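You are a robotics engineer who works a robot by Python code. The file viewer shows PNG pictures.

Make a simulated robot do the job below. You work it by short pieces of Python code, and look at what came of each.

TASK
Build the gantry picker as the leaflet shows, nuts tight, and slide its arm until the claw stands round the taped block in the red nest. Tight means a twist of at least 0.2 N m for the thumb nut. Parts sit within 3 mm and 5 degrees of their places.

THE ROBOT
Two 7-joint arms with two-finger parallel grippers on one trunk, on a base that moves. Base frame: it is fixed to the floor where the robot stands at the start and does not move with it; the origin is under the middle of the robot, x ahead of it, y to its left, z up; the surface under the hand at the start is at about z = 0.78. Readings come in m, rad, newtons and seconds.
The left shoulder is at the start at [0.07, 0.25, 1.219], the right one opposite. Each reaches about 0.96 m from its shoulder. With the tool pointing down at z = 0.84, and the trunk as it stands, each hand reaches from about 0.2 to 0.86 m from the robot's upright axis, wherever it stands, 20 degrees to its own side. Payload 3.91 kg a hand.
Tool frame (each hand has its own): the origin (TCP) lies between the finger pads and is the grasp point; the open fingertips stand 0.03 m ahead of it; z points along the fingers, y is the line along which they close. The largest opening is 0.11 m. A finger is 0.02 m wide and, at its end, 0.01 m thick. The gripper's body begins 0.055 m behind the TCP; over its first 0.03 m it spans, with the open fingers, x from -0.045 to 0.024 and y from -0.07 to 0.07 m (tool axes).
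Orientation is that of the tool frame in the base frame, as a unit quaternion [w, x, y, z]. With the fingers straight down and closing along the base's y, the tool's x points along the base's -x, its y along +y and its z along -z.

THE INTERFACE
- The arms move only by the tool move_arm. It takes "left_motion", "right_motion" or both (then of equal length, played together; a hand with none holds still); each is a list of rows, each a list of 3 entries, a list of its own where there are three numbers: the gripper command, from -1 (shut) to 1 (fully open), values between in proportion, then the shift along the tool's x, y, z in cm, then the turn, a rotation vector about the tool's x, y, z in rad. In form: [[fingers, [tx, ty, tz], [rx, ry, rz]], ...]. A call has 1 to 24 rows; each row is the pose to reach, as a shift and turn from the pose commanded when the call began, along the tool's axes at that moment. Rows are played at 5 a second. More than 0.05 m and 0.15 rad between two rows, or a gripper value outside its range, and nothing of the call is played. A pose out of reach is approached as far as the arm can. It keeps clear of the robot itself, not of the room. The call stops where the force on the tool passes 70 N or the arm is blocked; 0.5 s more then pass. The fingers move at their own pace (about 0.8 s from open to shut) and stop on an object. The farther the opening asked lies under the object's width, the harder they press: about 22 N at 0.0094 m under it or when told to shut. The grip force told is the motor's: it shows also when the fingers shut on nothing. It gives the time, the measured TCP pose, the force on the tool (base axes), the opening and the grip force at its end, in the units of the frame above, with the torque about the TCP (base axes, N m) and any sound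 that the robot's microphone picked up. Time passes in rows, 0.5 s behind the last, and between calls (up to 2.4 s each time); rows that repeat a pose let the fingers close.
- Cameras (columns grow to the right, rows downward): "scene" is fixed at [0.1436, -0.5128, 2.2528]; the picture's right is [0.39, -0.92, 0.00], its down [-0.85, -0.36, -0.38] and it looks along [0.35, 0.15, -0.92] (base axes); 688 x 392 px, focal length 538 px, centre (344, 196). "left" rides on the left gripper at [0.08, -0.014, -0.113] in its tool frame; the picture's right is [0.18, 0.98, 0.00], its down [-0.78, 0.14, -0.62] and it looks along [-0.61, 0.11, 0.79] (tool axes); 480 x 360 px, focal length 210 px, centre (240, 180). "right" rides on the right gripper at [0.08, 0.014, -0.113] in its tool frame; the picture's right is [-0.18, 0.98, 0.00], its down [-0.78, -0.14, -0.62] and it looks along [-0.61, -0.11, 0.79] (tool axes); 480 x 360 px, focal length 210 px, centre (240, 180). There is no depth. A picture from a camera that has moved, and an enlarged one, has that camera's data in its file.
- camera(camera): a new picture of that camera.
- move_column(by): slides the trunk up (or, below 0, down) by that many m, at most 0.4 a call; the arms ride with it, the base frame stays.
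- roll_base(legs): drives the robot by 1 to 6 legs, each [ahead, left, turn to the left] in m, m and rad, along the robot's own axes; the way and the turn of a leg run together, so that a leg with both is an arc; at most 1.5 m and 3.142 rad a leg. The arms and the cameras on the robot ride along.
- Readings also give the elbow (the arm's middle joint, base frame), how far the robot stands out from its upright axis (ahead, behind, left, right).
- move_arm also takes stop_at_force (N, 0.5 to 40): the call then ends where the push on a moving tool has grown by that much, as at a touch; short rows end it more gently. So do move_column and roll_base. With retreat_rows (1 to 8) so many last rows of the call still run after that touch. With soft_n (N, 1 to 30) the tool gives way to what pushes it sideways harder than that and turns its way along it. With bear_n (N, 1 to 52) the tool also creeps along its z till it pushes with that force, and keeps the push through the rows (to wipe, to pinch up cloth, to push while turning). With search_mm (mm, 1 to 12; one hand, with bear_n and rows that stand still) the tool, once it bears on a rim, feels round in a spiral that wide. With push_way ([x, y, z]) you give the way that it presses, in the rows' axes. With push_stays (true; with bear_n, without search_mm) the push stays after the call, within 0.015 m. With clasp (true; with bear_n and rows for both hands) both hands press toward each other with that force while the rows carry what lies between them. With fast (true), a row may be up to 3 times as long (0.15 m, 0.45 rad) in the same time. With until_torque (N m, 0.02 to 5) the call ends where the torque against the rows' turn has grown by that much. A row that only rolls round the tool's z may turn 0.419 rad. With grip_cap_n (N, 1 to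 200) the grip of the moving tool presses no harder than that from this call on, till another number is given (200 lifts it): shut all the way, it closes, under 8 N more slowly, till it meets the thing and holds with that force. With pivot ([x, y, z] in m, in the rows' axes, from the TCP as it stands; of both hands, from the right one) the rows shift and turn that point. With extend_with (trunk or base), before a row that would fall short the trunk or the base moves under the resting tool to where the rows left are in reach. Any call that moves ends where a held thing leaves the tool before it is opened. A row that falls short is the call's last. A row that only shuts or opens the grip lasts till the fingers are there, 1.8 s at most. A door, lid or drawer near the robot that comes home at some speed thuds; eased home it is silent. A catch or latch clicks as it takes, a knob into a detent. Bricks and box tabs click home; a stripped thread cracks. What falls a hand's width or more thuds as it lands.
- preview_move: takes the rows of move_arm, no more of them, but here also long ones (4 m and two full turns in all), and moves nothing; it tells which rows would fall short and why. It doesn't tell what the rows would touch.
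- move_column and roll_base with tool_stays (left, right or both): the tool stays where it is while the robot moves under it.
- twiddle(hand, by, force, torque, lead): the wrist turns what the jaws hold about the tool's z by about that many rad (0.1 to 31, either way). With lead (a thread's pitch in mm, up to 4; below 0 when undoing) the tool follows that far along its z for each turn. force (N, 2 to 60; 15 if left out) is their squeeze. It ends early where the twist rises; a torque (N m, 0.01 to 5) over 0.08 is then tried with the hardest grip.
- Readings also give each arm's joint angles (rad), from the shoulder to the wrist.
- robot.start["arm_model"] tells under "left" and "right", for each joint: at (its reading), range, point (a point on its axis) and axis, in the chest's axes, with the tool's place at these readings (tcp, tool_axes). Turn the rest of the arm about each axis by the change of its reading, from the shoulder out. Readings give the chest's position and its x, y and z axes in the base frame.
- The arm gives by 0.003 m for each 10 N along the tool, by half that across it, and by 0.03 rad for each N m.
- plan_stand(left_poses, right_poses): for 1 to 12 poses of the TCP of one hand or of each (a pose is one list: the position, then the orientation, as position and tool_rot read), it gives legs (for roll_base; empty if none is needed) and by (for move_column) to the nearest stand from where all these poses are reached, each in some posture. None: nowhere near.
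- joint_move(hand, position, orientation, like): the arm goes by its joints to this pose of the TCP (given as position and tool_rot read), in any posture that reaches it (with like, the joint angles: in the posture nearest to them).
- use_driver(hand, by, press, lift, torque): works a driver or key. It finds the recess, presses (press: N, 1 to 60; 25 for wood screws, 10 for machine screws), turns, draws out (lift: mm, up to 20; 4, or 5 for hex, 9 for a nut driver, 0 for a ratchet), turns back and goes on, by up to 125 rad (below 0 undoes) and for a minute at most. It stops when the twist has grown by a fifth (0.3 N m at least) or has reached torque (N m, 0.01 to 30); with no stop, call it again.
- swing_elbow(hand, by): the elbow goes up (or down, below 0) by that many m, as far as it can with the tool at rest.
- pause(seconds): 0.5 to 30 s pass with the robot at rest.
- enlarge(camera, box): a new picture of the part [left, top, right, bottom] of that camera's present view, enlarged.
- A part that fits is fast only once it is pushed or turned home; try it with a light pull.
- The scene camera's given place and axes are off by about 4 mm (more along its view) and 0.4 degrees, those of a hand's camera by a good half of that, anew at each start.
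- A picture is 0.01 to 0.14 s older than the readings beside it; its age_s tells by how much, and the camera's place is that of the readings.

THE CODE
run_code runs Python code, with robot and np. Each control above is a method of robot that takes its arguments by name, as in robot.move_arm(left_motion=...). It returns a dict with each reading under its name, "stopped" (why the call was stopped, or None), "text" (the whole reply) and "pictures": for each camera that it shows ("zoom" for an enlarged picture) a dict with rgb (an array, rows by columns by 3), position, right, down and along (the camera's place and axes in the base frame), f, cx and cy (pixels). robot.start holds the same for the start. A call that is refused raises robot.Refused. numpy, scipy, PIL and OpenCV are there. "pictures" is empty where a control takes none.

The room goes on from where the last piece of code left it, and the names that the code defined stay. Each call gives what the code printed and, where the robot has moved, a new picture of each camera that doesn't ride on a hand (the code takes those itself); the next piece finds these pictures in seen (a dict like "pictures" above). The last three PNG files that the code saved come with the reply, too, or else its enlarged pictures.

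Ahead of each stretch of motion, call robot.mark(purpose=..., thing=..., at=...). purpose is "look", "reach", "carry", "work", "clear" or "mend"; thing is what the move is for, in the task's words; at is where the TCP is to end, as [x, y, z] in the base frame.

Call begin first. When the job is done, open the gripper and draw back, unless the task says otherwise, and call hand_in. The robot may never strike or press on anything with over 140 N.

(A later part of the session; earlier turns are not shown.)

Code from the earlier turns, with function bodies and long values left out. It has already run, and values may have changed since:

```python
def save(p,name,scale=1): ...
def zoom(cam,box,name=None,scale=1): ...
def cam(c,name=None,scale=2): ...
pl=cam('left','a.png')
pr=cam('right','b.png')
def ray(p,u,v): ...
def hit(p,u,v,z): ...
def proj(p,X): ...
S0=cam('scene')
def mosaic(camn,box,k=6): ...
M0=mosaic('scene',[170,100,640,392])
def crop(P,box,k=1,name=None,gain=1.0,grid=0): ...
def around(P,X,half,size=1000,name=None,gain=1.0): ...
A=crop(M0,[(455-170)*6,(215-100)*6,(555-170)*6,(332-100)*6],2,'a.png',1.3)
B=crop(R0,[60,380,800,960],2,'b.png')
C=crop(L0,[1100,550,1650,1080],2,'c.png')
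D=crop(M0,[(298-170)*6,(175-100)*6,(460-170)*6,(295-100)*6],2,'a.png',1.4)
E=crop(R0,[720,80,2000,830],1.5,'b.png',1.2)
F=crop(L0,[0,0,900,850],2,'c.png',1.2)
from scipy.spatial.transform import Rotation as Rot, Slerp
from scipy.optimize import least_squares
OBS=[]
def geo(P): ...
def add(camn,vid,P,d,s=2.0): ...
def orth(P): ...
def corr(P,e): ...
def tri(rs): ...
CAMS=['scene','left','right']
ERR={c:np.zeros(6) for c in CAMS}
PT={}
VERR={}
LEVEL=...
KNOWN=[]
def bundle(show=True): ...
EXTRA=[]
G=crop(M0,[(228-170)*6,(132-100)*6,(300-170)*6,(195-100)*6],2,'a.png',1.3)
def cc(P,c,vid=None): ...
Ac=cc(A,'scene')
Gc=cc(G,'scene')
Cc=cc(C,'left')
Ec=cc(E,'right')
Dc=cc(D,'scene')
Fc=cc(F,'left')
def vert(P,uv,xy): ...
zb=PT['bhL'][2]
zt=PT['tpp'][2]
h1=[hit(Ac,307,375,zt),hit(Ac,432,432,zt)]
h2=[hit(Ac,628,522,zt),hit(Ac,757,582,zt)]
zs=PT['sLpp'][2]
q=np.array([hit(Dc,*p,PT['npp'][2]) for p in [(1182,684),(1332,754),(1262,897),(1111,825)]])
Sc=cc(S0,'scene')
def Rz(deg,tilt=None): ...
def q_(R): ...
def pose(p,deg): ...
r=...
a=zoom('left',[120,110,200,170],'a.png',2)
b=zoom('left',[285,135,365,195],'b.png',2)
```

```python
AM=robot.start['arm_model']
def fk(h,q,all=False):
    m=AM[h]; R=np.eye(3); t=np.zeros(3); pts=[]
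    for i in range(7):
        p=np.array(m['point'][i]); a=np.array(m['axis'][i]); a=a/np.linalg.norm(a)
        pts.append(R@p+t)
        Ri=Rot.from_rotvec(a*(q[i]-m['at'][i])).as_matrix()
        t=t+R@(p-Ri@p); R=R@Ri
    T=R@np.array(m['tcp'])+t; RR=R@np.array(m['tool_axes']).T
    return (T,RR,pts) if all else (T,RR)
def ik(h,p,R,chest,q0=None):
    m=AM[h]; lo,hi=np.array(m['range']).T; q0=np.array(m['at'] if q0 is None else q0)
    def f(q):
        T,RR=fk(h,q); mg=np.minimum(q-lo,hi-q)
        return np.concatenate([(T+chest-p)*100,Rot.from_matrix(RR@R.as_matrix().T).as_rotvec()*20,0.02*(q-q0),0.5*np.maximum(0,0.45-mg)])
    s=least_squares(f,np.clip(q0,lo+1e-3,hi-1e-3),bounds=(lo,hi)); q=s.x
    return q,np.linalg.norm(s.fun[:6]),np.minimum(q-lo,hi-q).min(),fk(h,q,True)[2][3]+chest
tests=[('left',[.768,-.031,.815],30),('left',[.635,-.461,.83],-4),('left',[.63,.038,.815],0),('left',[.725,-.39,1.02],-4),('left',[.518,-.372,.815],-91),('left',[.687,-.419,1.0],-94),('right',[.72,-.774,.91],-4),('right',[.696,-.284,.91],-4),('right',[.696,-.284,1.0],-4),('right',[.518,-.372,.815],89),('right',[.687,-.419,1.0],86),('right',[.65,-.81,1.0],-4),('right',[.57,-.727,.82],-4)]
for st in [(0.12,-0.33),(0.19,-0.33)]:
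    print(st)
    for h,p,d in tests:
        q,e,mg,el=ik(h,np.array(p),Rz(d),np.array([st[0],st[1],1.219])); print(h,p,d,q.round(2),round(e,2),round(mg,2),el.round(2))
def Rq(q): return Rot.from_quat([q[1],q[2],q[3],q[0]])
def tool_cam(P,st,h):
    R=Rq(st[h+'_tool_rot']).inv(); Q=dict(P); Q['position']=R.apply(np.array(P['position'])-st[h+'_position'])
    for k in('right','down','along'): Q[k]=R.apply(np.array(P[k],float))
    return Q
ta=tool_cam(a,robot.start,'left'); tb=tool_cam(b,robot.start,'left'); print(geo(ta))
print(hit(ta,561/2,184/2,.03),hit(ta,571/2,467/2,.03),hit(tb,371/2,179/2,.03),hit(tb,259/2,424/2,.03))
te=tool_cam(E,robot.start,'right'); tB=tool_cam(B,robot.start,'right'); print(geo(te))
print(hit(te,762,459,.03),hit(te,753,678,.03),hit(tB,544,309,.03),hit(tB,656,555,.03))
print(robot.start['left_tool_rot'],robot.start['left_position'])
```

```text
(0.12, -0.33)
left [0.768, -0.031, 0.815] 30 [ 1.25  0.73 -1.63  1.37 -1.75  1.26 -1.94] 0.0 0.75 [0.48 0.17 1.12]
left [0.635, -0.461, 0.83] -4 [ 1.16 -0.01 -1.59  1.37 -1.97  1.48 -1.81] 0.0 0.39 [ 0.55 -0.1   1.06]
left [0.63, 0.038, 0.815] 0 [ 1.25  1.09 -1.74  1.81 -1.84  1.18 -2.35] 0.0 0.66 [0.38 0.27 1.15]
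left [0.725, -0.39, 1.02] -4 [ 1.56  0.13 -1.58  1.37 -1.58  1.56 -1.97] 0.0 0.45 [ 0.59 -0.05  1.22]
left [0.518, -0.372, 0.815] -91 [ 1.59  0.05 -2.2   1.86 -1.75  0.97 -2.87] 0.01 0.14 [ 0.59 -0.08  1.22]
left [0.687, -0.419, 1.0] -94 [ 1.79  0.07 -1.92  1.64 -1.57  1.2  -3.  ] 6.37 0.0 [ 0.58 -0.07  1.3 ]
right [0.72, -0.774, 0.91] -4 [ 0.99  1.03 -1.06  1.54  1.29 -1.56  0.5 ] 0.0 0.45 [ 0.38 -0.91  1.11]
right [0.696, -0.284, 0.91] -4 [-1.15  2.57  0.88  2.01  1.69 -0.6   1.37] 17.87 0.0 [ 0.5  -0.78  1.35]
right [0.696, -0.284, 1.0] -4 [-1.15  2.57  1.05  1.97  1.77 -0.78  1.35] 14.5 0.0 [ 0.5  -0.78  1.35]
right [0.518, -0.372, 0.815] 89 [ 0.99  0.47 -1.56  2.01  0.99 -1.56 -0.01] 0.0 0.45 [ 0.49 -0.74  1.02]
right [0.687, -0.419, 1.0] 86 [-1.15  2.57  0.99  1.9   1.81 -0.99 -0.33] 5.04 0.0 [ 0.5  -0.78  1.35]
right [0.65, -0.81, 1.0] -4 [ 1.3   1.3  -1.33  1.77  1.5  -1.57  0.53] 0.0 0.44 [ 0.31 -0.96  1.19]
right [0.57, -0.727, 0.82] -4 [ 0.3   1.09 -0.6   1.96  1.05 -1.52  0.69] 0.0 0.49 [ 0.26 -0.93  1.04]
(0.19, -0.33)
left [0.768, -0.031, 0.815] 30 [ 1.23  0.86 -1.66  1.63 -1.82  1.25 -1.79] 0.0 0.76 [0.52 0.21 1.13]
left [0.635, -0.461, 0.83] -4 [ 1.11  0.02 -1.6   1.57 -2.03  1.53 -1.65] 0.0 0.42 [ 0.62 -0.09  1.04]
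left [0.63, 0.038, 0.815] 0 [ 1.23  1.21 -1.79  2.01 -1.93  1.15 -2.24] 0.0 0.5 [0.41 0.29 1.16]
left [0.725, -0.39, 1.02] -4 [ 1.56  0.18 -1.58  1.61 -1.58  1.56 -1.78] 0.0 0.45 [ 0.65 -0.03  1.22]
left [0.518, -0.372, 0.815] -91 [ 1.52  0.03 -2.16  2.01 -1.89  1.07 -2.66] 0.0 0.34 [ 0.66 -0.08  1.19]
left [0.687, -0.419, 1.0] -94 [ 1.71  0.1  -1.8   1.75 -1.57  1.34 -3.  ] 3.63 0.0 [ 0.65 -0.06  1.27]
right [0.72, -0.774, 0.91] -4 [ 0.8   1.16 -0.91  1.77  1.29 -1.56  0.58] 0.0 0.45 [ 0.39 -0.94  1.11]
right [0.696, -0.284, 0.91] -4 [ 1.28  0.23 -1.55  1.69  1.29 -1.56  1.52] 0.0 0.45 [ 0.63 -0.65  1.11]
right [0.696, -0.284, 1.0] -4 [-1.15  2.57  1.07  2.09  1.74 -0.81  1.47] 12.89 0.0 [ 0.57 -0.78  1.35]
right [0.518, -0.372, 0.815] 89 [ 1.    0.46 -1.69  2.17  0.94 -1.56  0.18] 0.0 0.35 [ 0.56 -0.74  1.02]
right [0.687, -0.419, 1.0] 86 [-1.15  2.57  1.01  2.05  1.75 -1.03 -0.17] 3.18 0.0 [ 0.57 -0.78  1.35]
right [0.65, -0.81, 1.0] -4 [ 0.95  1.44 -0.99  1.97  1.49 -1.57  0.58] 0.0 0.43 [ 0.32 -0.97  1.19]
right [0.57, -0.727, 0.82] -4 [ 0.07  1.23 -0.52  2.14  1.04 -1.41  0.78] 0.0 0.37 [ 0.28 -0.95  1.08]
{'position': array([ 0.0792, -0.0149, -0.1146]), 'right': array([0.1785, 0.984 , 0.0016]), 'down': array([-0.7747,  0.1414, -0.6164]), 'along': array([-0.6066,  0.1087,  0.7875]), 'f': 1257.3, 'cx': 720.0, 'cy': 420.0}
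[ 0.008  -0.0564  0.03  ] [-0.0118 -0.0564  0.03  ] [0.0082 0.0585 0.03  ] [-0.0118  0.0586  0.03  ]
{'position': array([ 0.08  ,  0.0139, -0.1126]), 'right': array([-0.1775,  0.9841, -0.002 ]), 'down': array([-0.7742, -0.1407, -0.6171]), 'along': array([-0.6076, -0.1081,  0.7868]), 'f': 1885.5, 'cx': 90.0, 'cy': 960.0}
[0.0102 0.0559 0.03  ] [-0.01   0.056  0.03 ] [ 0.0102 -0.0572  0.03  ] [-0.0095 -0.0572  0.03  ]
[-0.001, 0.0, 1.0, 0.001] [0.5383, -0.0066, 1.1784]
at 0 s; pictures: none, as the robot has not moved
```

```python
FT={'left':[(geo(ta),561/2,184/2),(geo(ta),571/2,467/2),(geo(tb),371/2,179/2),(geo(tb),259/2,424/2)],'right':[(geo(tB),544,309),(geo(tB),656,555),(geo(te),762,459),(geo(te),753,678)]}
def fing(e,X):
    out=[];ws=[]
    for h in('left','right'):
        q=np.array([hit(corr(P,e[h]),u,v,0.0295) for P,u,v in FT[h]])
        out+= [q[:,0].mean()/.0003,q[:,1].mean()/.0003,(q[2:,0].mean()-q[:2,0].mean())/.0003]
        ws.append((q[2:,1].mean()-q[:2,1].mean())/2)
    out+=[(ws[0]-ws[1])/.0002,(np.mean(ws)-.0558)/.0008]
    return np.array(out)
EXTRA=[fing]
bundle(['k','green','bh','sLb','np','nm'])
ST=dict(robot.start)
def upd(r,quiet=False,hands=('left','right')):
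    for k,v in r.items():
        if k not in('pictures',): ST[k]=v
    if not quiet:
        print('t',r.get('time_s'),'stopped:',r.get('stopped'))
        for h in hands:
            if h+'_position' in r:
                e=(Rq(r[h+'_tool_rot'])*Rz(0).inv()).as_euler('xyz',degrees=True)
                print(' ',h,r[h+'_position'],e.round(2),'F',r[h+'_force'],'T',r[h+'_ft_torque'],'w',r[h+'_gripper_width'],'g',r[h+'_grip_force'])
        known=('time_s','left_','right_','trunk','robot x','stands','chest')
        ex=[l for l in r['text'].split('\n') if not l.startswith(known)]
        if ex: print('  ',ex)
    return r
robot.mark(purpose='reach',thing='taped block',at=[0.72,-0.36,1.178])
r=robot.roll_base(legs=[[0.18,-0.35,0.0]]); print(r['text']); upd(r,True)
cam('left','a.png'); cam('right','b.png');
```

```text
scene [-0.0039 -0.0019  0.0032  0.002  -0.0062  0.0036] [0.004  0.0035 0.0029 0.0024 0.0027 0.0017]
left [-0.0001 -0.0017  0.0018  0.0006 -0.0035 -0.0008] [0.0005 0.0006 0.0018 0.0029 0.0024 0.0015]
right [ 0.0008  0.0008  0.0011  0.0037 -0.0007 -0.0008] [0.0005 0.0006 0.0018 0.0028 0.0022 0.0015]
bhL [ 0.5197 -0.2373  0.8015] [0.0014 0.0008 0.0024] 0.8
green [0.6287 0.0359 0.803 ] [0.002  0.0013 0.0043] 0.5
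k1 [ 0.7727 -0.0092  0.817 ] [0.0033 0.0016 0.0052] 1.9
k2 [ 0.791  -0.0393  0.8159] [0.0032 0.0014 0.0048] 1.5
k3 [ 0.7618 -0.0566  0.8133] [0.0029 0.0013 0.0047] 0.6
k4 [ 0.742  -0.0271  0.8175] [0.003  0.0014 0.0051] 1.4
nmm [ 0.6097 -0.4824  0.7977] [0.0016 0.0008 0.0027] 1.7
nmp [ 0.6129 -0.4358  0.7978] [0.0016 0.0008 0.0027] 0.6
npm [ 0.6561 -0.4857  0.7978] [0.0017 0.0008 0.0027] 0.4
npp [ 0.6593 -0.4392  0.7978] [0.0017 0.0008 0.0027] 0.5
sLbmm [ 0.6803 -0.2979  0.794 ] [0.0017 0.0008 0.0026] 0.3
sLbmp [ 0.6824 -0.2698  0.794 ] [0.0017 0.0008 0.0026] 1.2
rms 0.5996093362315918 bad []
time_s: 2.9
left_position: [0.721, -0.3534, 1.1794]
left_tool_rot: [-0.002, 0.0, 1.0, 0.001]
left_force: [0.1, -0.4, 0.5]
left_ft_torque: [0.03, 0.01, -0.01]
left_gripper_width: 0.1102
left_grip_force: 0.1
left_joint angles: [1.731, 0.293, -1.375, 1.656, -1.393, 1.796, -1.742]
left_elbow: [0.6369, 0.0016, 1.2865]
right_position: [0.6223, -0.9149, 1.0928]
right_tool_rot: [-0.002, 0.001, 1.0, 0.002]
right_force: [-0.2, -0.2, -0.4]
right_ft_torque: [0.02, 0.0, 0.0]
right_gripper_width: 0.1101
right_grip_force: 0.0
right_joint angles: [0.201, 1.799, -0.209, 1.876, 1.784, -1.499, 0.251]
right_elbow: [0.2557, -0.9862, 1.3074]
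trunk travel left (down, up): [-0.654, 0.286]
robot x, y, heading: [0.1834, -0.3462, -0.006]
stands out: [0.584, 0.29, 0.413, 0.716]
chest position: [0.1868, -0.3481, 1.2195]
chest axes: [[1.0, 0.0004, -0.0037], [-0.0004, 1.0, 0.0027], [0.0037, -0.0027, 1.0]]
at 3 s; pictures: scene, a.png, b.png
```

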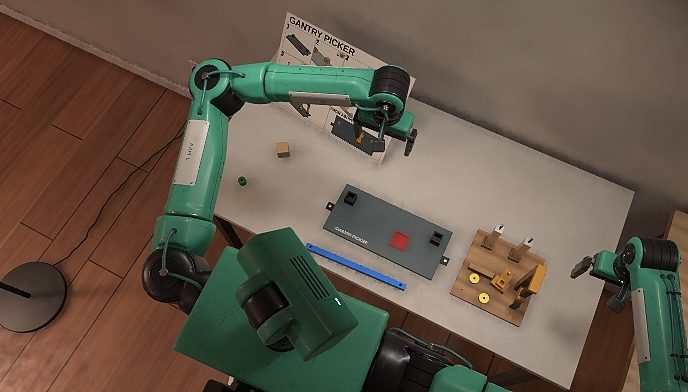

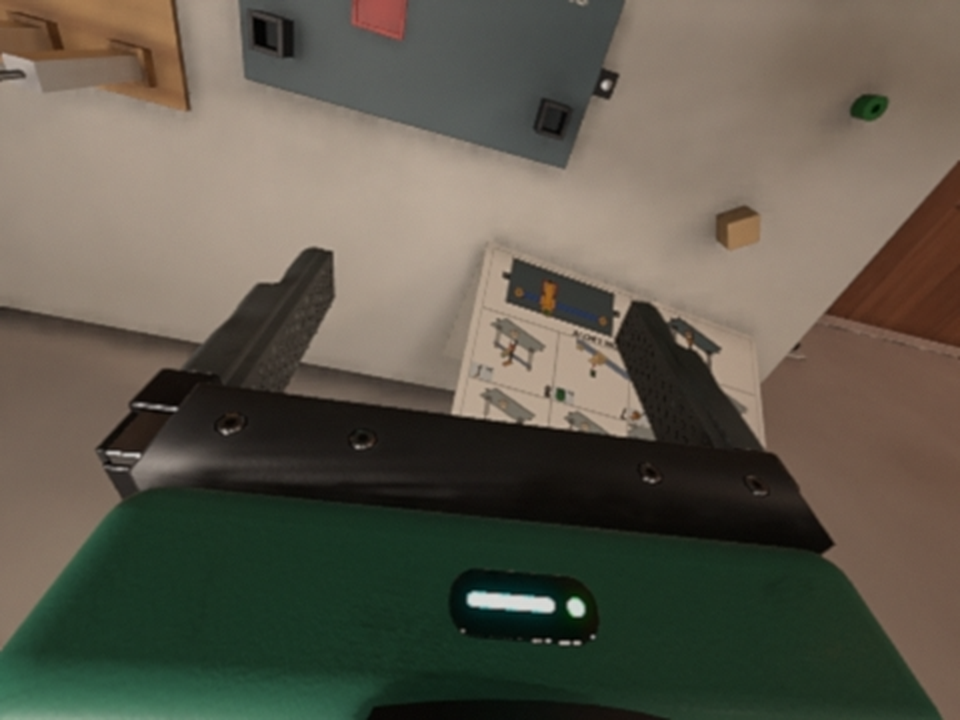

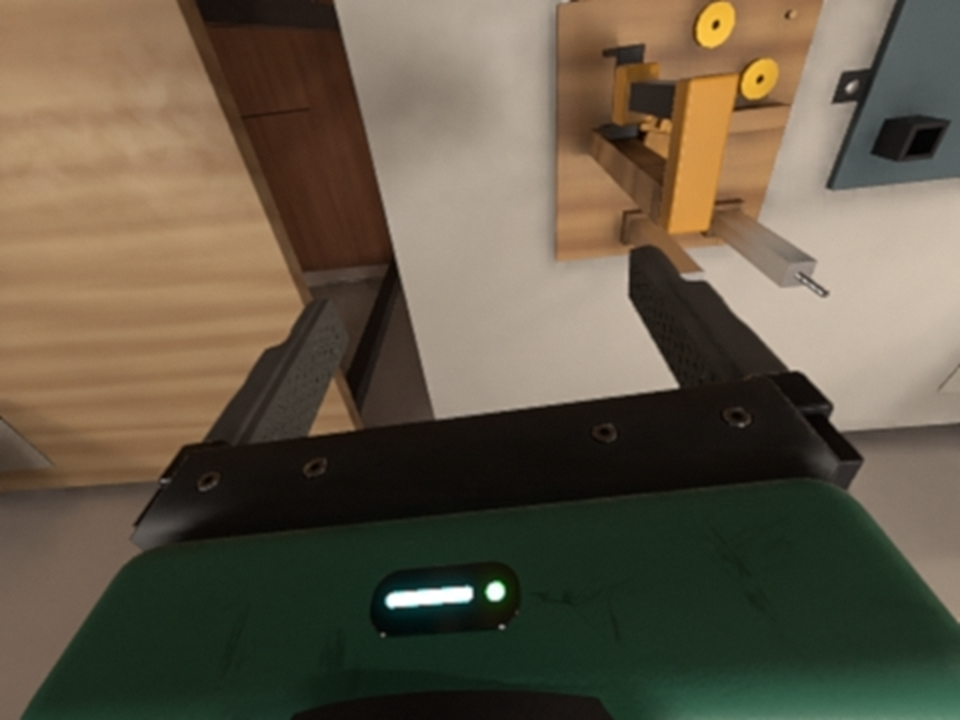

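```python
L1=mosaic('left',[0,0,460,130]); R1=mosaic('right',[275,0,480,155]); ST1=dict(ST)
M1=mosaic('scene',[295,170,560,335])
H1=crop(R1,[60,0,1230,930],1.3,'a.png',1.2)
H2=crop(L1,[0,0,1300,340],1.4,'b.png',1.3)
H3=crop(L1,[1550,180,2700,780],1.4,'c.png',1.3)
```

```text
at 3 s; pictures: a.png, b.png, c.png
```

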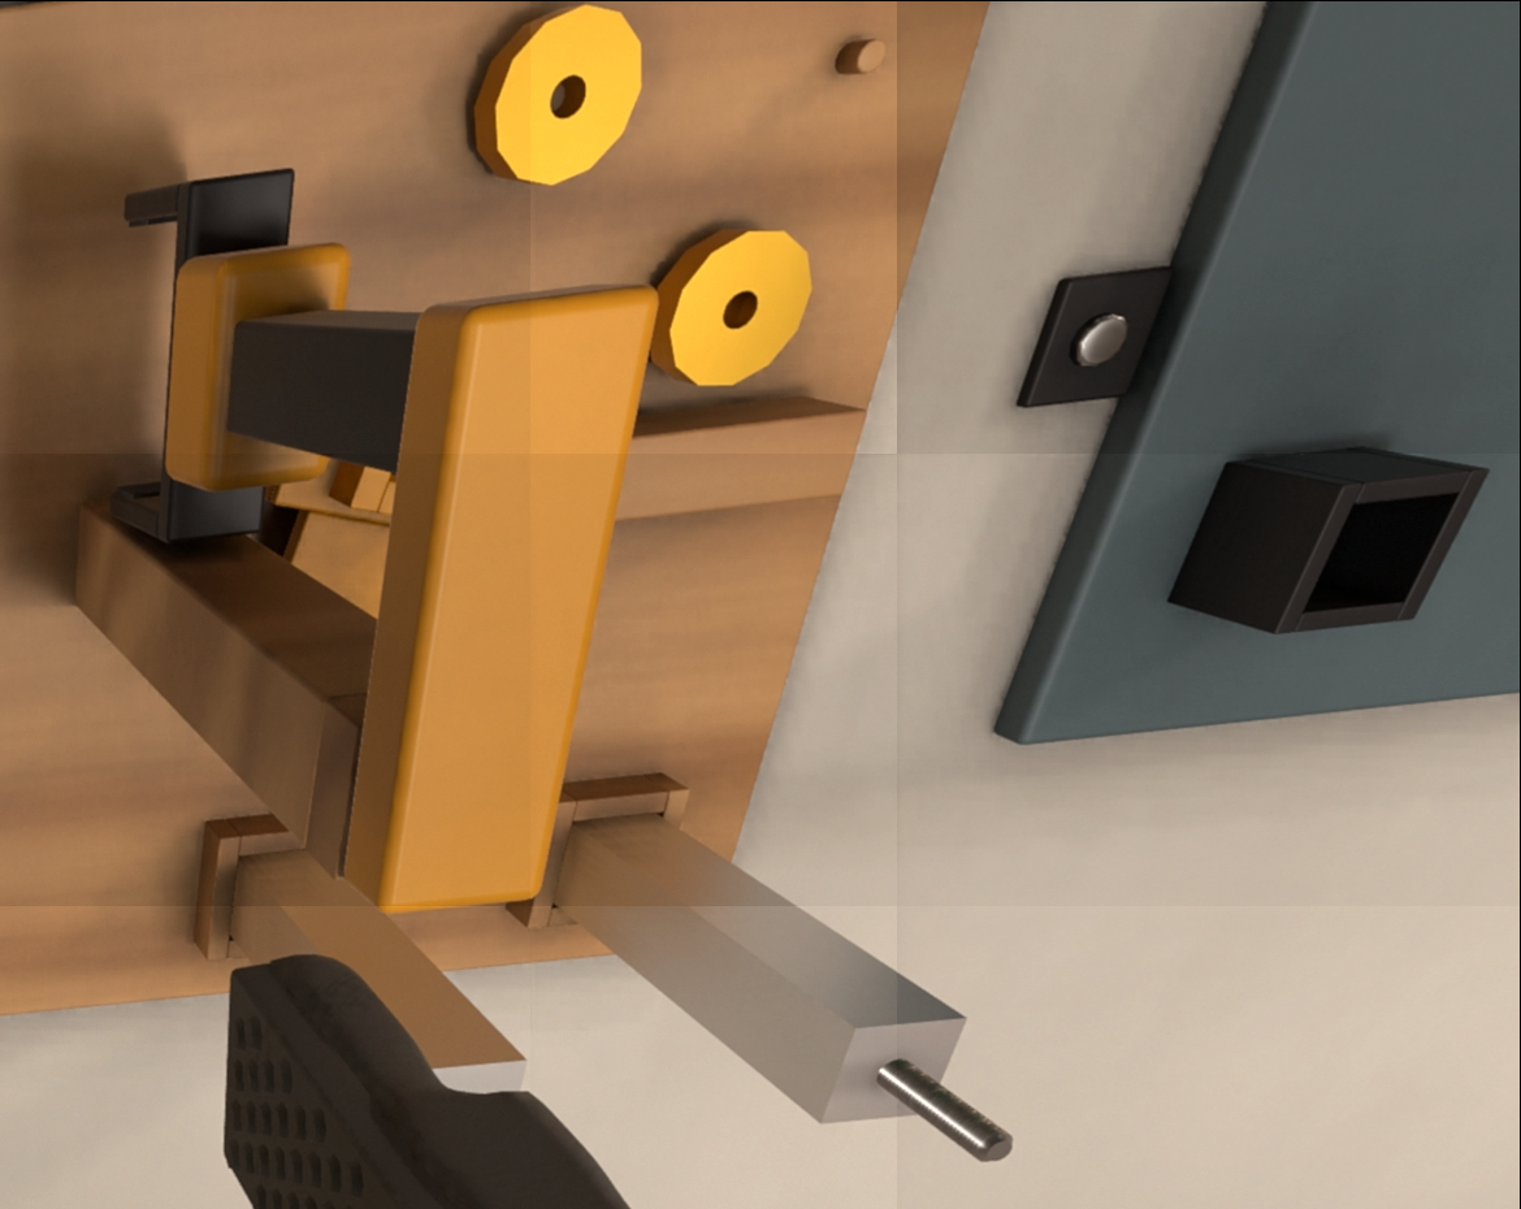

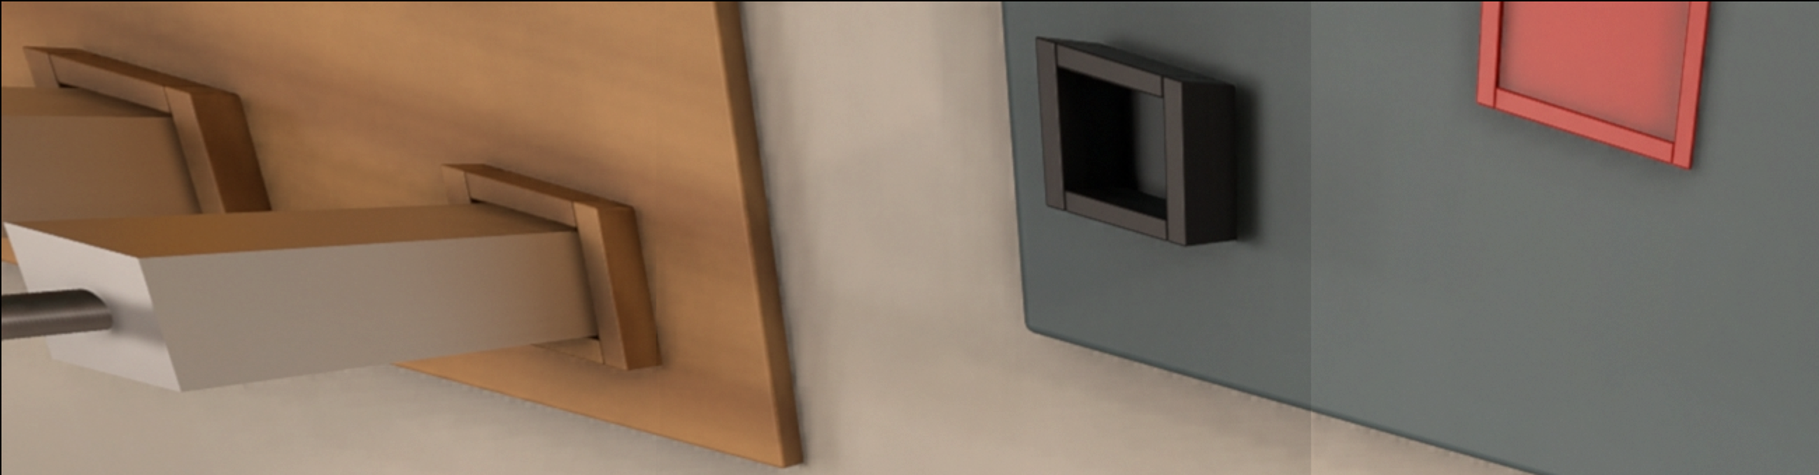

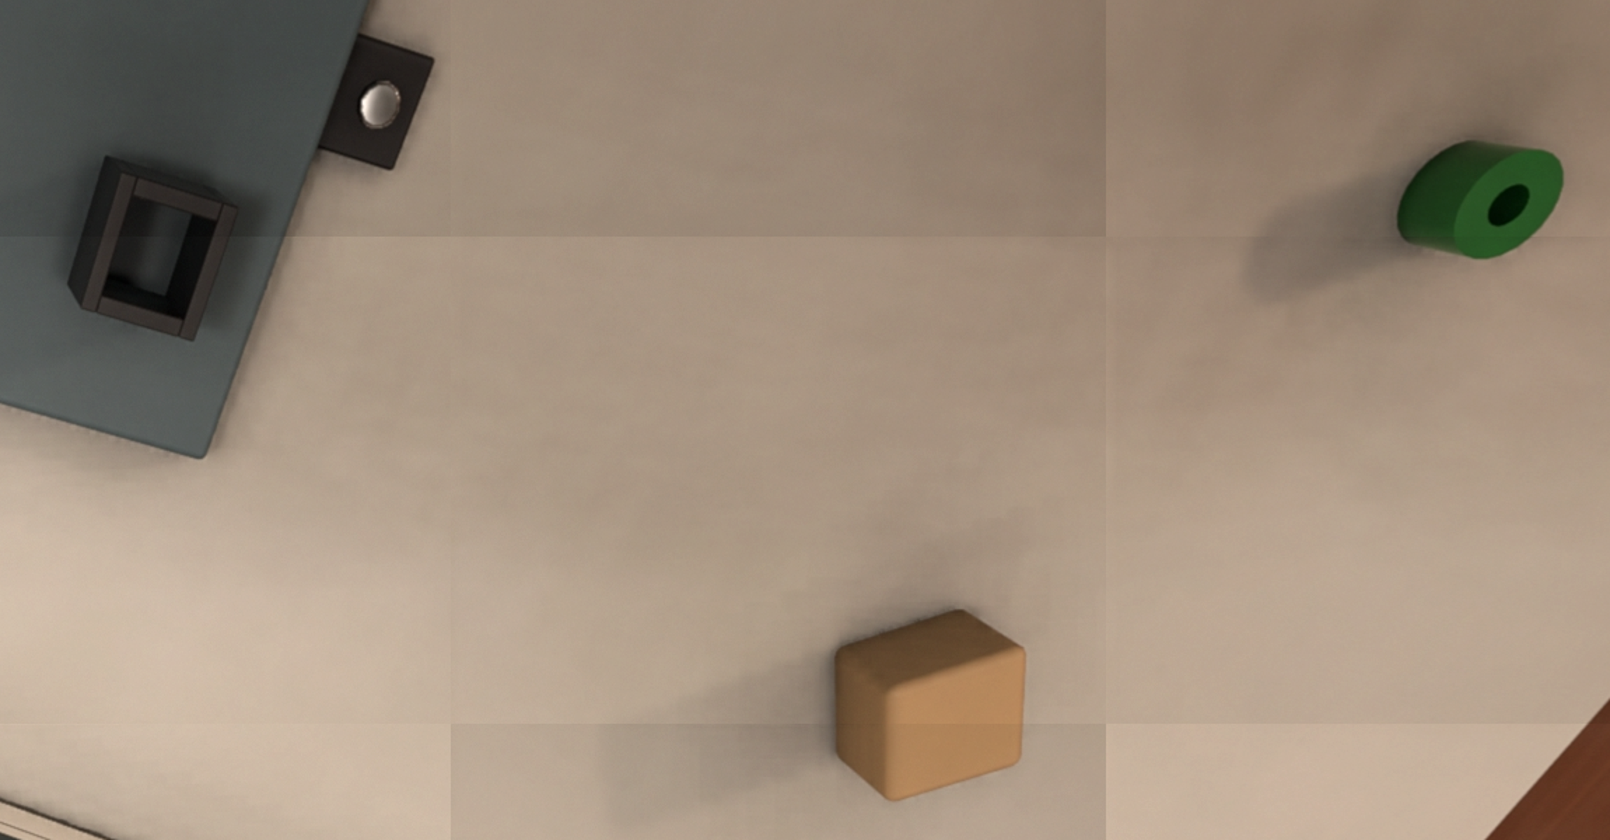

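```python
add('right','r1',H1,dict(nut2=(568,96),nut1=(740,310),scR=(1102,339),sRmm=(1340,487),sRmp=(1490,469),sRpp=(1414,618),sRpm=(1276,634),sRbmm=(1227,464),sRbmp=(1361,447),p1mm=(853,1029),p1mp=(966,1017),p1pm=(822,1123),p1s=(996,1147),p2mp=(526,1060)))
add('right','r1',H1,dict(amm=(462,307),amp=(661,286),app=(539,899),apm=(381,913)),5)
add('scene','s',A,dict(p1pp=(509,108),p1pm=(595,147),p1mm=(562,225),p1mp=(475,185),p2pp=(859,267),p2pm=(946,307),p2mm=(914,386),p2mp=(827,346),p1s=(573,117),p2s=(931,280)))
add('scene','s',A,dict(app=(1008,588),apm=(1112,635),amm=(990,944),amp=(884,897)),5)
add('left','l1',H2,dict(sRmm=(1035,38),sRmp=(1182,81),sRpp=(1186,246),sRpm=(1046,205),sRbmp=(1234,86),npm=(1477,102),npp=(1691,169),p1mm=(4,222),p1mp=(139,258),p1pp=(182,391),tpp=(783,466)))
add('left','l1',H3,dict(sLmm=(120,174),sLmp=(238,207),sLpp=(193,341),sLpm=(82,308),sLbmm=(106,156),scL=(380,105),green=(1509,205)))
add('left','l1',H3,dict(k4=(1027,647),k1=(1021,764),k2=(889,803),k3=(888,688)),5)
LEVEL+=[['k1','k2','k3','k4'],['p1pp','p1pm','p1mm','p1mp','p2pp','p2pm','p2mm','p2mp'],['app','apm','amm','amp']]
bundle(['k','green','bh','sL','sR','n','p','a'])
print(geo(tool_cam(H1,ST1,'right'))['position'],geo(tool_cam(H2,ST1,'left'))['position'])
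```

```text
scene [-0.0044 -0.0038  0.0024  0.0006 -0.0061  0.0042] [0.0035 0.0031 0.0019 0.0021 0.0023 0.0012]
left [-0.0005 -0.0015  0.0017  0.002  -0.0011 -0.0004] [0.0004 0.0005 0.0018 0.0022 0.0016 0.0011]
right [ 0.0007  0.0012  0.0014  0.0063 -0.0002  0.0003] [0.0004 0.0005 0.0017 0.0021 0.0016 0.0011]
amm [ 0.5746 -0.8135  0.985 ] [0.0011 0.0008 0.002 ] 5.2
amp [ 0.5764 -0.7919  0.985 ] [0.0011 0.0008 0.002 ] 6.8
apm [ 0.6447 -0.8173  0.985 ] [0.0012 0.0008 0.002 ] 6.4
app [ 0.6465 -0.7959  0.985 ] [0.0012 0.0008 0.002 ] 4.2
bhL [ 0.5194 -0.2367  0.8008] [0.0011 0.0006 0.0018] 0.7
green [0.6292 0.0371 0.8003] [0.0013 0.0008 0.0021] 0.7
k1 [ 0.7737 -0.0081  0.8143] [0.0016 0.0011 0.0021] 1.5
k2 [ 0.7912 -0.0385  0.8143] [0.0016 0.0011 0.0021] 1.7
k3 [ 0.7607 -0.0561  0.8143] [0.0016 0.001  0.0021] 2.8
k4 [ 0.7432 -0.0259  0.8143] [0.0015 0.0011 0.0021] 1.7
nmm [ 0.6097 -0.4821  0.7961] [0.0011 0.0006 0.0019] 1.8
nmp [ 0.6129 -0.4355  0.7961] [0.0011 0.0006 0.0019] 0.6
npm [ 0.6562 -0.4854  0.7961] [0.0011 0.0006 0.0019] 0.5
npp [ 0.6594 -0.4388  0.7961] [0.0011 0.0006 0.0019] 1.1
nut1 [ 0.6097 -0.6864  0.8059] [0.0011 0.0006 0.0018] 0.8
nut2 [ 0.5677 -0.7265  0.8063] [0.0011 0.0006 0.0018] 0.9
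p1mm [ 0.7136 -0.7021  0.9199] [0.0011 0.0006 0.0017] 1.3
p1mp [ 0.715  -0.6819  0.9199] [0.0011 0.0006 0.0017] 0.3
p1pm [ 0.7334 -0.7032  0.9199] [0.0011 0.0006 0.0017] 0.8
p1pp [ 0.7349 -0.6834  0.9199] [0.0011 0.0006 0.0017] 0.4
p1s [ 0.7244 -0.6926  0.9501] [0.0011 0.0007 0.0018] 1.6
p2mp [ 0.709  -0.7619  0.9199] [0.0011 0.0006 0.0017] 0.6
sLbmm [ 0.6803 -0.2974  0.7926] [0.0012 0.0006 0.0018] 0.7
sLbmp [ 0.6824 -0.2693  0.7926] [0.0012 0.0006 0.0018] 1.4
sLmm [ 0.6806 -0.2977  0.8239] [0.0011 0.0006 0.0018] 1.0
sLmp [ 0.6824 -0.2693  0.8239] [0.0012 0.0006 0.0018] 0.8
sLpm [ 0.7086 -0.2995  0.8239] [0.0012 0.0006 0.0018] 1.0
sLpp [ 0.7107 -0.2713  0.8239] [0.0012 0.0006 0.0018] 0.6
sRbmm [ 0.6611 -0.5668  0.7926] [0.0012 0.0006 0.0018] 0.7
sRbmp [ 0.663  -0.5388  0.7926] [0.0011 0.0006 0.0018] 1.3
sRmm [ 0.6612 -0.5672  0.8239] [0.0011 0.0006 0.0018] 1.8
sRmp [ 0.663  -0.5387  0.824 ] [0.0011 0.0006 0.0018] 0.8
sRpm [ 0.6892 -0.5691  0.824 ] [0.0011 0.0006 0.0018] 0.9
sRpp [ 0.6913 -0.5407  0.8239] [0.0011 0.0006 0.0018] 0.7
rms 1.0652973762733775 bad []
[ 0.0803  0.0129 -0.1129] [ 0.0786 -0.0147 -0.1131]
at 3 s; pictures: none, as the robot has not moved
```

```python
print(VERR)
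def gcmd(w): return float(np.clip(w/0.055-1,-1,1))
GR={'left':1.0,'right':1.0}
LOG={'left':[],'right':[]}
def logcam(h):
    r=robot.camera(camera=h); P=r['pictures'][h]
    st=r if h+'_position' in r else ST
    LOG[h].append((np.array(st[h+'_position']),Rq(st[h+'_tool_rot']),geo(P))); return P
for h,P in(('left',pl),('right',pr)): LOG[h].append((np.array(robot.start[h+'_position']),Rq(robot.start[h+'_tool_rot']),geo(P)))
logcam('left');logcam('right')
def cur(h): return np.array(ST[h+'_position']),Rq(ST[h+'_tool_rot'])
def curve(pts,rad):
    pts=[np.array(p,float) for p in pts]; out=[pts[0]]
    for i in range(1,len(pts)-1):
        a,b,c=pts[i-1:i+2]; la,lc=np.linalg.norm(b-a),np.linalg.norm(c-b)
        ri=rad[i-1] if hasattr(rad,'__len__') else rad
        ra=min(ri,la*(0.5 if i>1 else 0.95)); rc=min(ri*1.5,lc*0.5) if i<len(pts)-2 else min(ri,lc*0.95)
        p0=b+(a-b)/la*ra; p2=b+(c-b)/lc*rc
        for t in np.linspace(0,1,15): out.append((1-t)**2*p0+2*t*(1-t)*b+t*t*p2)
    out.append(pts[-1]); out=np.array(out); s=np.r_[0,np.cumsum(np.linalg.norm(np.diff(out,axis=0),axis=1))]
    return out,s
def sm(t): t=np.clip(t,0,1); return t*t*(3-2*t)
def rows(h,pts,R=None,w=None,rad=0.05,step=0.042,n=None,rwin=(0,1),gwin=(0,0.8),start=None):
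    p0,R0=start or cur(h); R=R0 if R is None else R
    c,s=curve([p0]+list(pts),rad); rv=(R0.inv()*R).as_rotvec()
    g0=GR[h]; g1=g0 if w is None else gcmd(w)
    for N in ([n] if n else range(2,25)):
        t=(np.arange(N)+0.5)/N; v=np.minimum(1,np.minimum(t/0.2,(1-t)/0.3)); u=np.cumsum(v)/v.sum()
        P=np.stack([np.interp(u*s[-1],s,c[:,k]) for k in range(3)],1)
        a=np.clip((u-rwin[0])/(rwin[1]-rwin[0]),0,1)
        if np.linalg.norm(np.diff(np.vstack([p0,P]),axis=0),axis=1).max()<=step and np.diff(np.r_[0,a]).max()*np.linalg.norm(rv)<=0.145: break
    g=g0+(g1-g0)*np.clip((u-gwin[0])/(gwin[1]-gwin[0]),0,1)
    return [[float(g[i]),(R0.inv().apply(P[i]-p0)*100).tolist(),(rv*a[i]).tolist()] for i in range(N)]
def play(left=None,right=None,quiet=False,**kw):
    a={}
    if left: a['left_motion']=left
    if right: a['right_motion']=right
    r=robot.move_arm(**a,**kw); hs=[h for h,m in(('left',left),('right',right)) if m]
    for h in hs: GR[h]=a[h+'_motion'][-1][0]
    upd(r,quiet,hs)
    for h in hs: logcam(h)
    return r
def go(h,pts,R=None,w=None,kw={},**k): return play(**{h:rows(h,pts,R,w,**k)},**kw)
def mark(p,t,at): robot.mark(purpose=p,thing=t,at=[float(x) for x in at])
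def ctr(pre,names=('pp','pm','mm','mp')): return np.mean([PT[pre+n] for n in names],0)
K=ctr('k','1234'); tgt=[K[0],K[1],0.875]
m=rows('left',[[K[0]-0.005,K[1],0.99],tgt],Rz(30),0.065,rad=0.09)
print(len(m),robot.preview_move(left_motion=m)['text'])
mark('reach','taped block',tgt); play(left=m)
L2=mosaic('left',[150,40,330,190]); save(L2,'a.png')
print(proj(cc(L2,'left'),[PT['k%d'%i] for i in(1,2,3,4)]))
```

```text
{'l0': array([ 0.    ,  0.0001, -0.0001, -0.0003, -0.0001,  0.0001]), 'r0': array([-0.    , -0.0001,  0.0002,  0.0005, -0.0004, -0.0002]), 'l1': array([-0.    , -0.    , -0.0001,  0.0003,  0.0001, -0.0003]), 'r1': array([ 0.    ,  0.0001, -0.    , -0.0001,  0.0003,  0.0007])}
16 every row is in reach
t 6.9 stopped: None
  left [0.767, -0.0279, 0.8754] [-0.08  0.14 29.91] F [-0.9, -0.5, -0.6] T [0.02, 0.0, -0.03] w 0.0663 g 0.1
   ["left joints allow a turn about the tool's z of: [1.047, -4.887]"]
[[614.5596 658.9198]
 [392.8756 624.3351]
 [419.0331 398.5275]
 [665.9905 441.6491]]
at 7 s; pictures: scene, a.png
```

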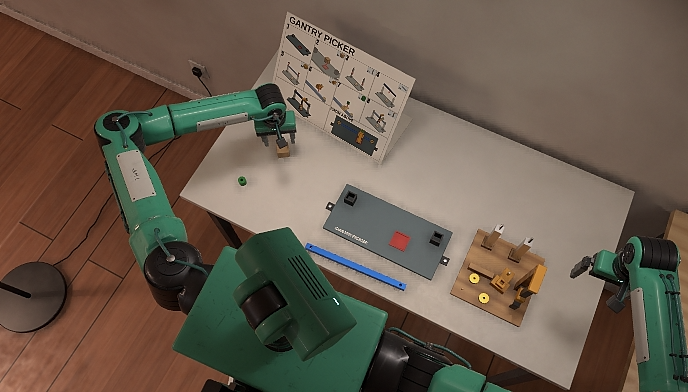

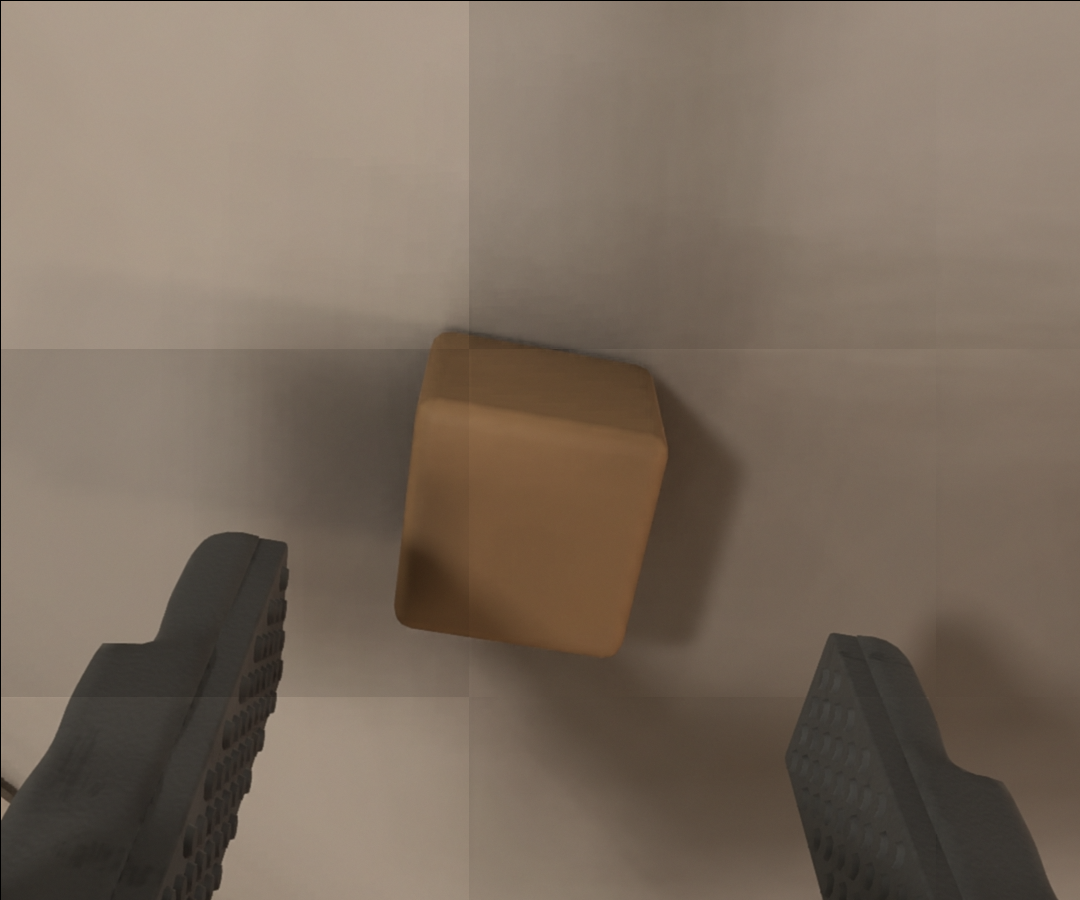

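```python
def camtool(h,show=False):
    ps=[];rs=[]
    for p,R,P in LOG[h]:
        ps.append(R.inv().apply(P['position']-p)); rs.append((R.inv()*Rot.from_matrix(orth(P))).as_quat())
    ps=np.array(ps); rs=Rot.from_quat(rs); Rm=rs.mean()
    if show: print(np.hstack([ps*1000,(rs*Rm.inv()).as_rotvec()*1000]).round(1))
    return ps.mean(0),Rm
camtool('left',True); camtool('right',True)
add('left','l2',L2,dict(k1=(620,660),k2=(392,625),k3=(419,400),k4=(670,441)),4)
bundle(['k'])
K=ctr('k','1234'); tgt=[K[0],K[1],0.821]; print(K)
mark('reach','taped block',tgt)
m=rows('left',[tgt],Rz(30),step=0.02); m+=[[-1.0]+m[-1][1:]]
play(left=m)
L3=mosaic('left',[190,90,290,200]); save(L3,'a.png')
```

```text
[[  79.2  -14.9 -114.6    1.8    0.4   -0.6]
 [  78.6  -14.7 -113.1   -0.6   -0.9   -1. ]
 [  79.9  -14.7 -115.    -1.2    0.4    1.7]]
[[  80.    13.9 -112.6   -1.4   -0.8    0.3]
 [  80.3   12.9 -112.9    1.4    0.8   -0.3]]
scene [-0.0043 -0.0038  0.0022  0.0006 -0.0063  0.0042] [0.0035 0.003  0.0016 0.002  0.0022 0.0011]
left [-0.0005 -0.0015  0.0014  0.002  -0.0009 -0.0004] [0.0004 0.0004 0.0015 0.0017 0.0014 0.0011]
right [ 0.0006  0.0013  0.0011  0.0063 -0.0001  0.0003] [0.0004 0.0005 0.0016 0.002  0.0016 0.0011]
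k1 [ 0.7732 -0.0078  0.8148] [0.001  0.0009 0.0019] 2.4
k2 [ 0.791  -0.0386  0.8148] [0.0011 0.0008 0.0019] 1.4
k3 [ 0.7606 -0.0562  0.8148] [0.001  0.0007 0.0019] 3.3
k4 [ 0.7427 -0.0259  0.8148] [0.0009 0.0008 0.0019] 2.3
rms 1.0760310529531554 bad []
[ 0.7669 -0.0321  0.8148]
t 8.8 stopped: None
  left [0.7668, -0.0329, 0.8214] [ 0.16 -0.28 30.27] F [0.2, 0.0, -0.2] T [-0.01, -0.03, 0.01] w 0.0001 g 11.5
   ["left joints allow a turn about the tool's z of: [1.222, -4.887]"]
at 9 s; pictures: scene, a.png
```

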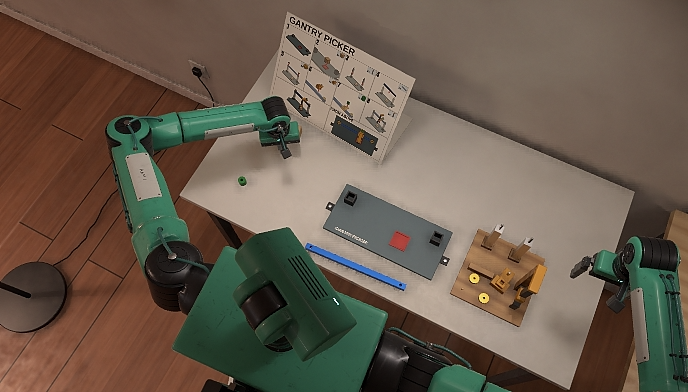

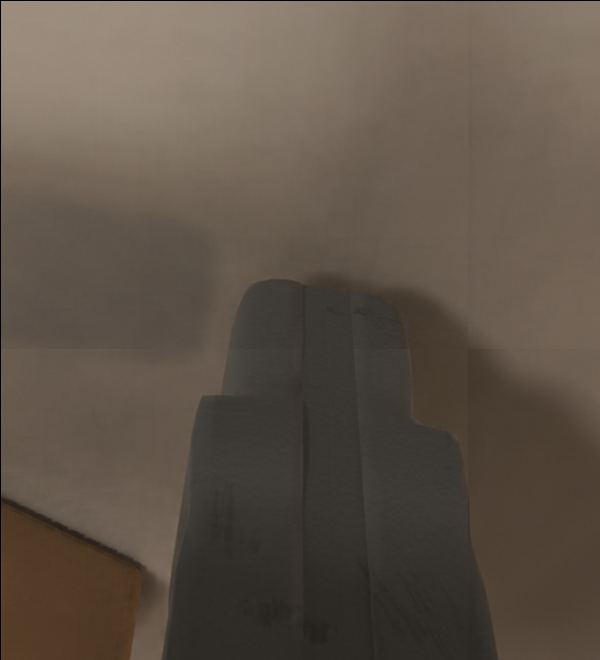

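```python
print(m); print(ST['text'])
cam('left','a.png'); zoom('scene',[255,100,335,175],'b.png',1.5)
```

```text
[[0.18181818181818188, [0.042925488344614, -0.07197298956784084, 1.1180197454100544], [-0.00029063235729292396, -0.0005033900091548554, -0.00033306057754935685]], [0.18181818181818188, [0.11160626969600417, -0.1871297728763819, 2.9068513380661396], [-0.0007556441289616022, -0.0013088140238026239, -0.0008659575016283277]], [0.18181818181818188, [0.1802870510473945, -0.3022865561849233, 4.695682930722224], [-0.0012206559006302806, -0.0021142380384503922, -0.0013988544257072986]], [0.18181818181818188, [0.20890404327713707, -0.3502685492301504, 5.4410294276622535], [-0.0014144108054922298, -0.0024498313778869626, -0.0016208948107402032]], [-1.0, [0.20890404327713707, -0.3502685492301504, 5.4410294276622535], [-0.0014144108054922298, -0.0024498313778869626, -0.0016208948107402032]]]
time_s: 8.8
left_position: [0.7668, -0.0329, 0.8214]
left_tool_rot: [0.002, -0.261, 0.965, 0.002]
left_force: [0.2, 0.0, -0.2]
left_ft_torque: [-0.01, -0.03, 0.01]
left_gripper_width: 0.0001
left_grip_force: 11.5
left_joint angles: [1.237, 0.894, -1.639, 1.646, -1.82, 1.264, -1.815]
left_elbow: [0.5044, 0.2063, 1.1278]
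right_position: [0.621, -0.9144, 1.0935]
right_tool_rot: [-0.002, 0.001, 1.0, 0.001]
right_force: [0.2, 0.3, -0.3]
right_ft_torque: [-0.01, 0.04, 0.03]
right_gripper_width: 0.1101
right_grip_force: 0.0
right_joint angles: [0.201, 1.798, -0.209, 1.874, 1.784, -1.501, 0.25]
right_elbow: [0.2546, -0.9854, 1.3072]
left joints allow a turn about the tool's z of: [1.222, -4.887]
trunk travel left (down, up): [-0.654, 0.286]
robot x, y, heading: [0.1834, -0.3461, -0.006]
stands out: [0.639, 0.29, 0.623, 0.714]
chest position: [0.187, -0.3468, 1.2186]
chest axes: [[1.0, 0.0006, -0.003], [-0.0006, 1.0, 0.0007], [0.003, -0.0007, 1.0]]
at 9 s; pictures: a.png, b.png
```

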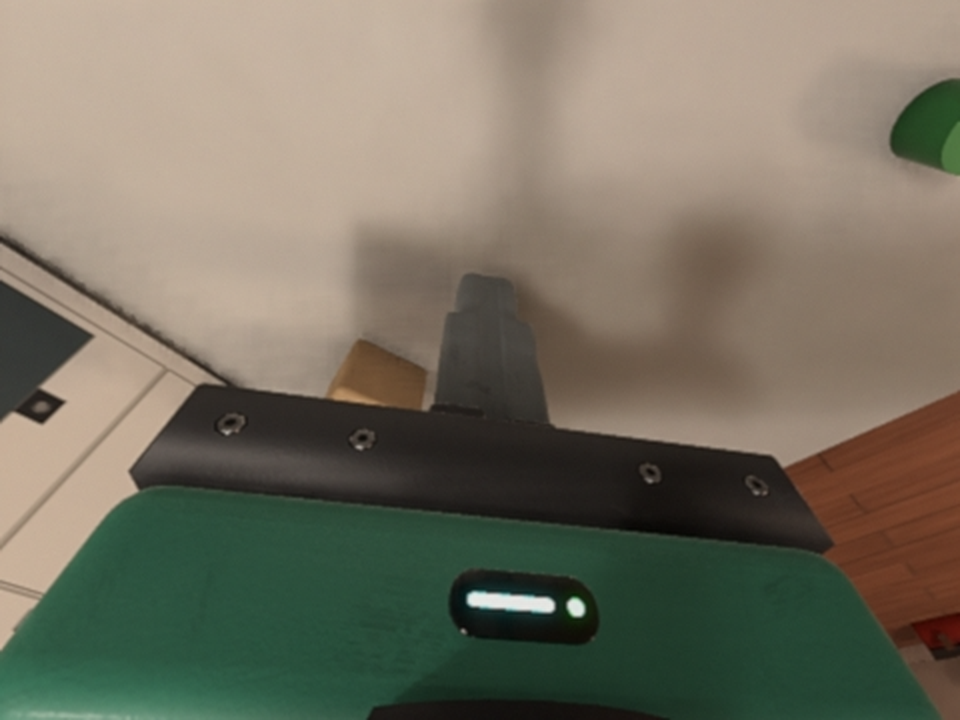

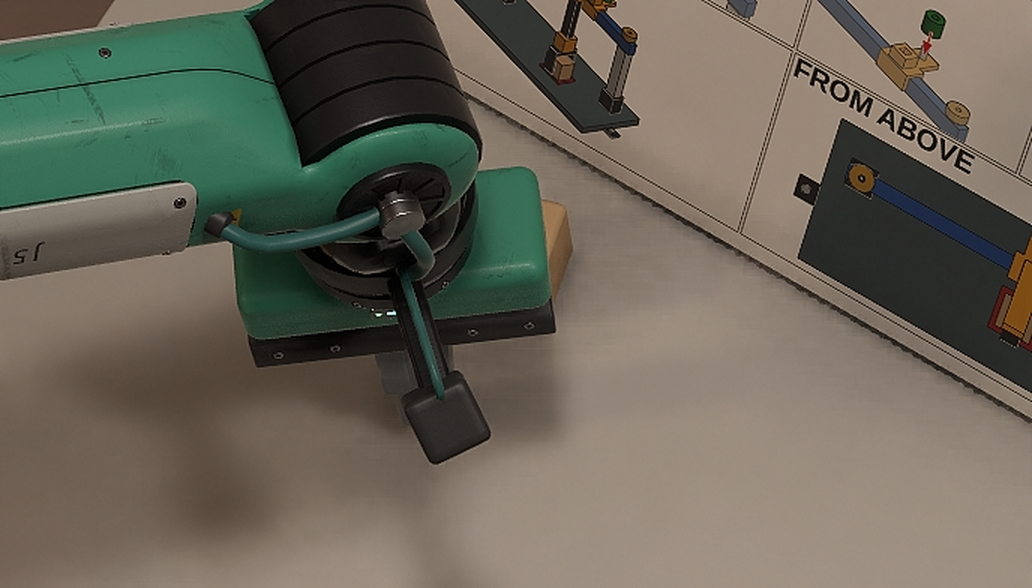

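```python
Z=zoom('left',[150,155,230,215]); Z=crop(Z,[0,0,480,360],2,'a.png',1.4)
Zc=cc(Z,'left')
a_=hit(Zc,(180.5-150)*12,(169-155)*12,.7805); b_=hit(Zc,(214-150)*12,(184.7-155)*12,.7805); print(a_,b_,np.linalg.norm(a_-b_),np.degrees(np.arctan2(*(b_-a_)[[1,0]]))-90)
P=cc(cam('left'),'left'); print('leaflet edge',hit(P,0,118,.7805),hit(P,115,193,.7805))
camtool('left',True);
```

```text
[ 0.8208 -0.057   0.7805] [ 0.8162 -0.0238  0.7805] 0.03350845913866058 7.909424655880088
leaflet edge [ 0.8673 -0.1835  0.7805] [ 0.8866 -0.0906  0.7805]
[[  79.2  -14.9 -114.6    1.9   -0.1   -0.8]
 [  78.6  -14.7 -113.1   -0.4   -1.4   -1.2]
 [  79.9  -14.7 -115.    -1.    -0.1    1.5]
 [  79.2  -14.6 -113.4   -0.5    1.6    0.5]]
at 9 s; pictures: a.png
```

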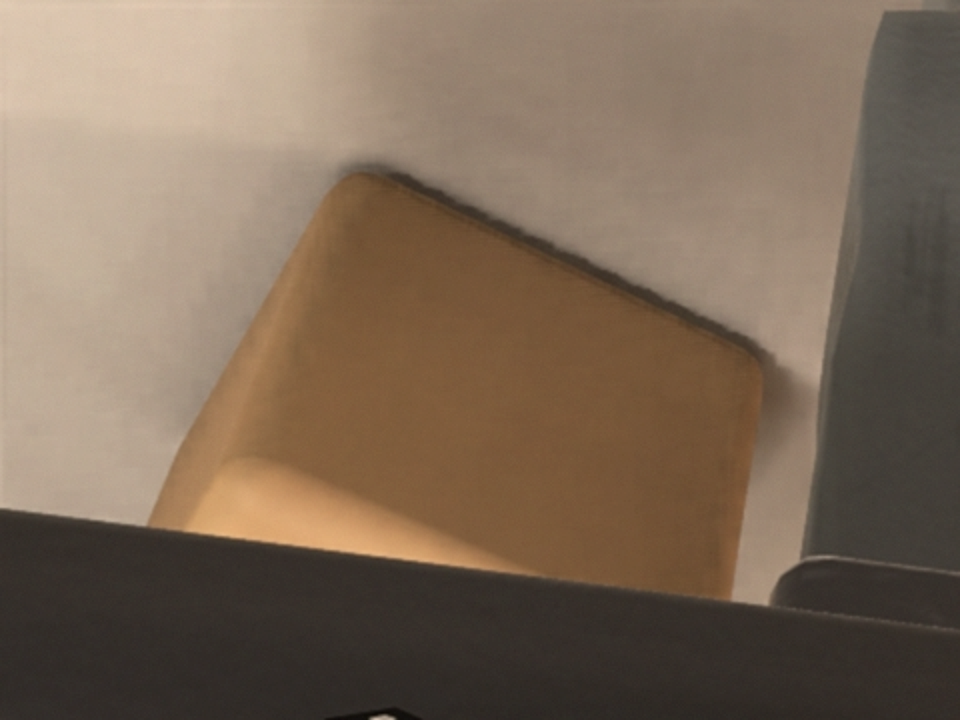

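```python
Sc=cc(S0,'scene'); b0=hit(Sc,269,100,.7805); b1=hit(Sc,380.5,164.5,.7805); e=(b1-b0)/np.linalg.norm(b1-b0)
o,d=ray(Sc,415.5,79); t1=o+d*((b1-o)@e)/(d@e); print(b0,b1,t1)
nrm=np.cross(e,t1-b1); nrm/=np.linalg.norm(nrm); nrm*=-np.sign(nrm[0])
K=np.array([0.8353,-0.038,0.821])
cl=[((K+Rz(8).apply([x,y,z]))-b1)@nrm for x,y,z in[(-.045,.07,-.055),(-.045,-.07,-.055),(-.06,-.08,-.09),(-.01,-.045,.03)]]; print(cl)
if min(cl)>0.015:
    tgt=[K[0],K[1],0.868]; mark('mend','taped block',tgt)
    go('left',[[0.772,-0.033,0.872],tgt],Rz(8),0.062,rad=0.03,step=0.03)
    L2=mosaic('left',[170,70,310,180]); save(L2,'a.png')
```

```text
[0.9196 0.0924 0.7805] [ 0.8439 -0.3205  0.7805] [ 0.9909 -0.3475  1.0438]
[np.float64(0.08091468569849058), np.float64(0.042491108264229444), np.float64(0.04465243155121421), np.float64(0.03625946027648997)]
t 10.3 stopped: None
  left [0.8344, -0.039, 0.8692] [-0.1   0.24  8.15] F [-0.5, -0.2, -0.1] T [0.03, -0.01, 0.0] w 0.0618 g 0.0
   ["left joints allow a turn about the tool's z of: [0.698, -5.411]"]
at 10 s; pictures: scene, a.png
```

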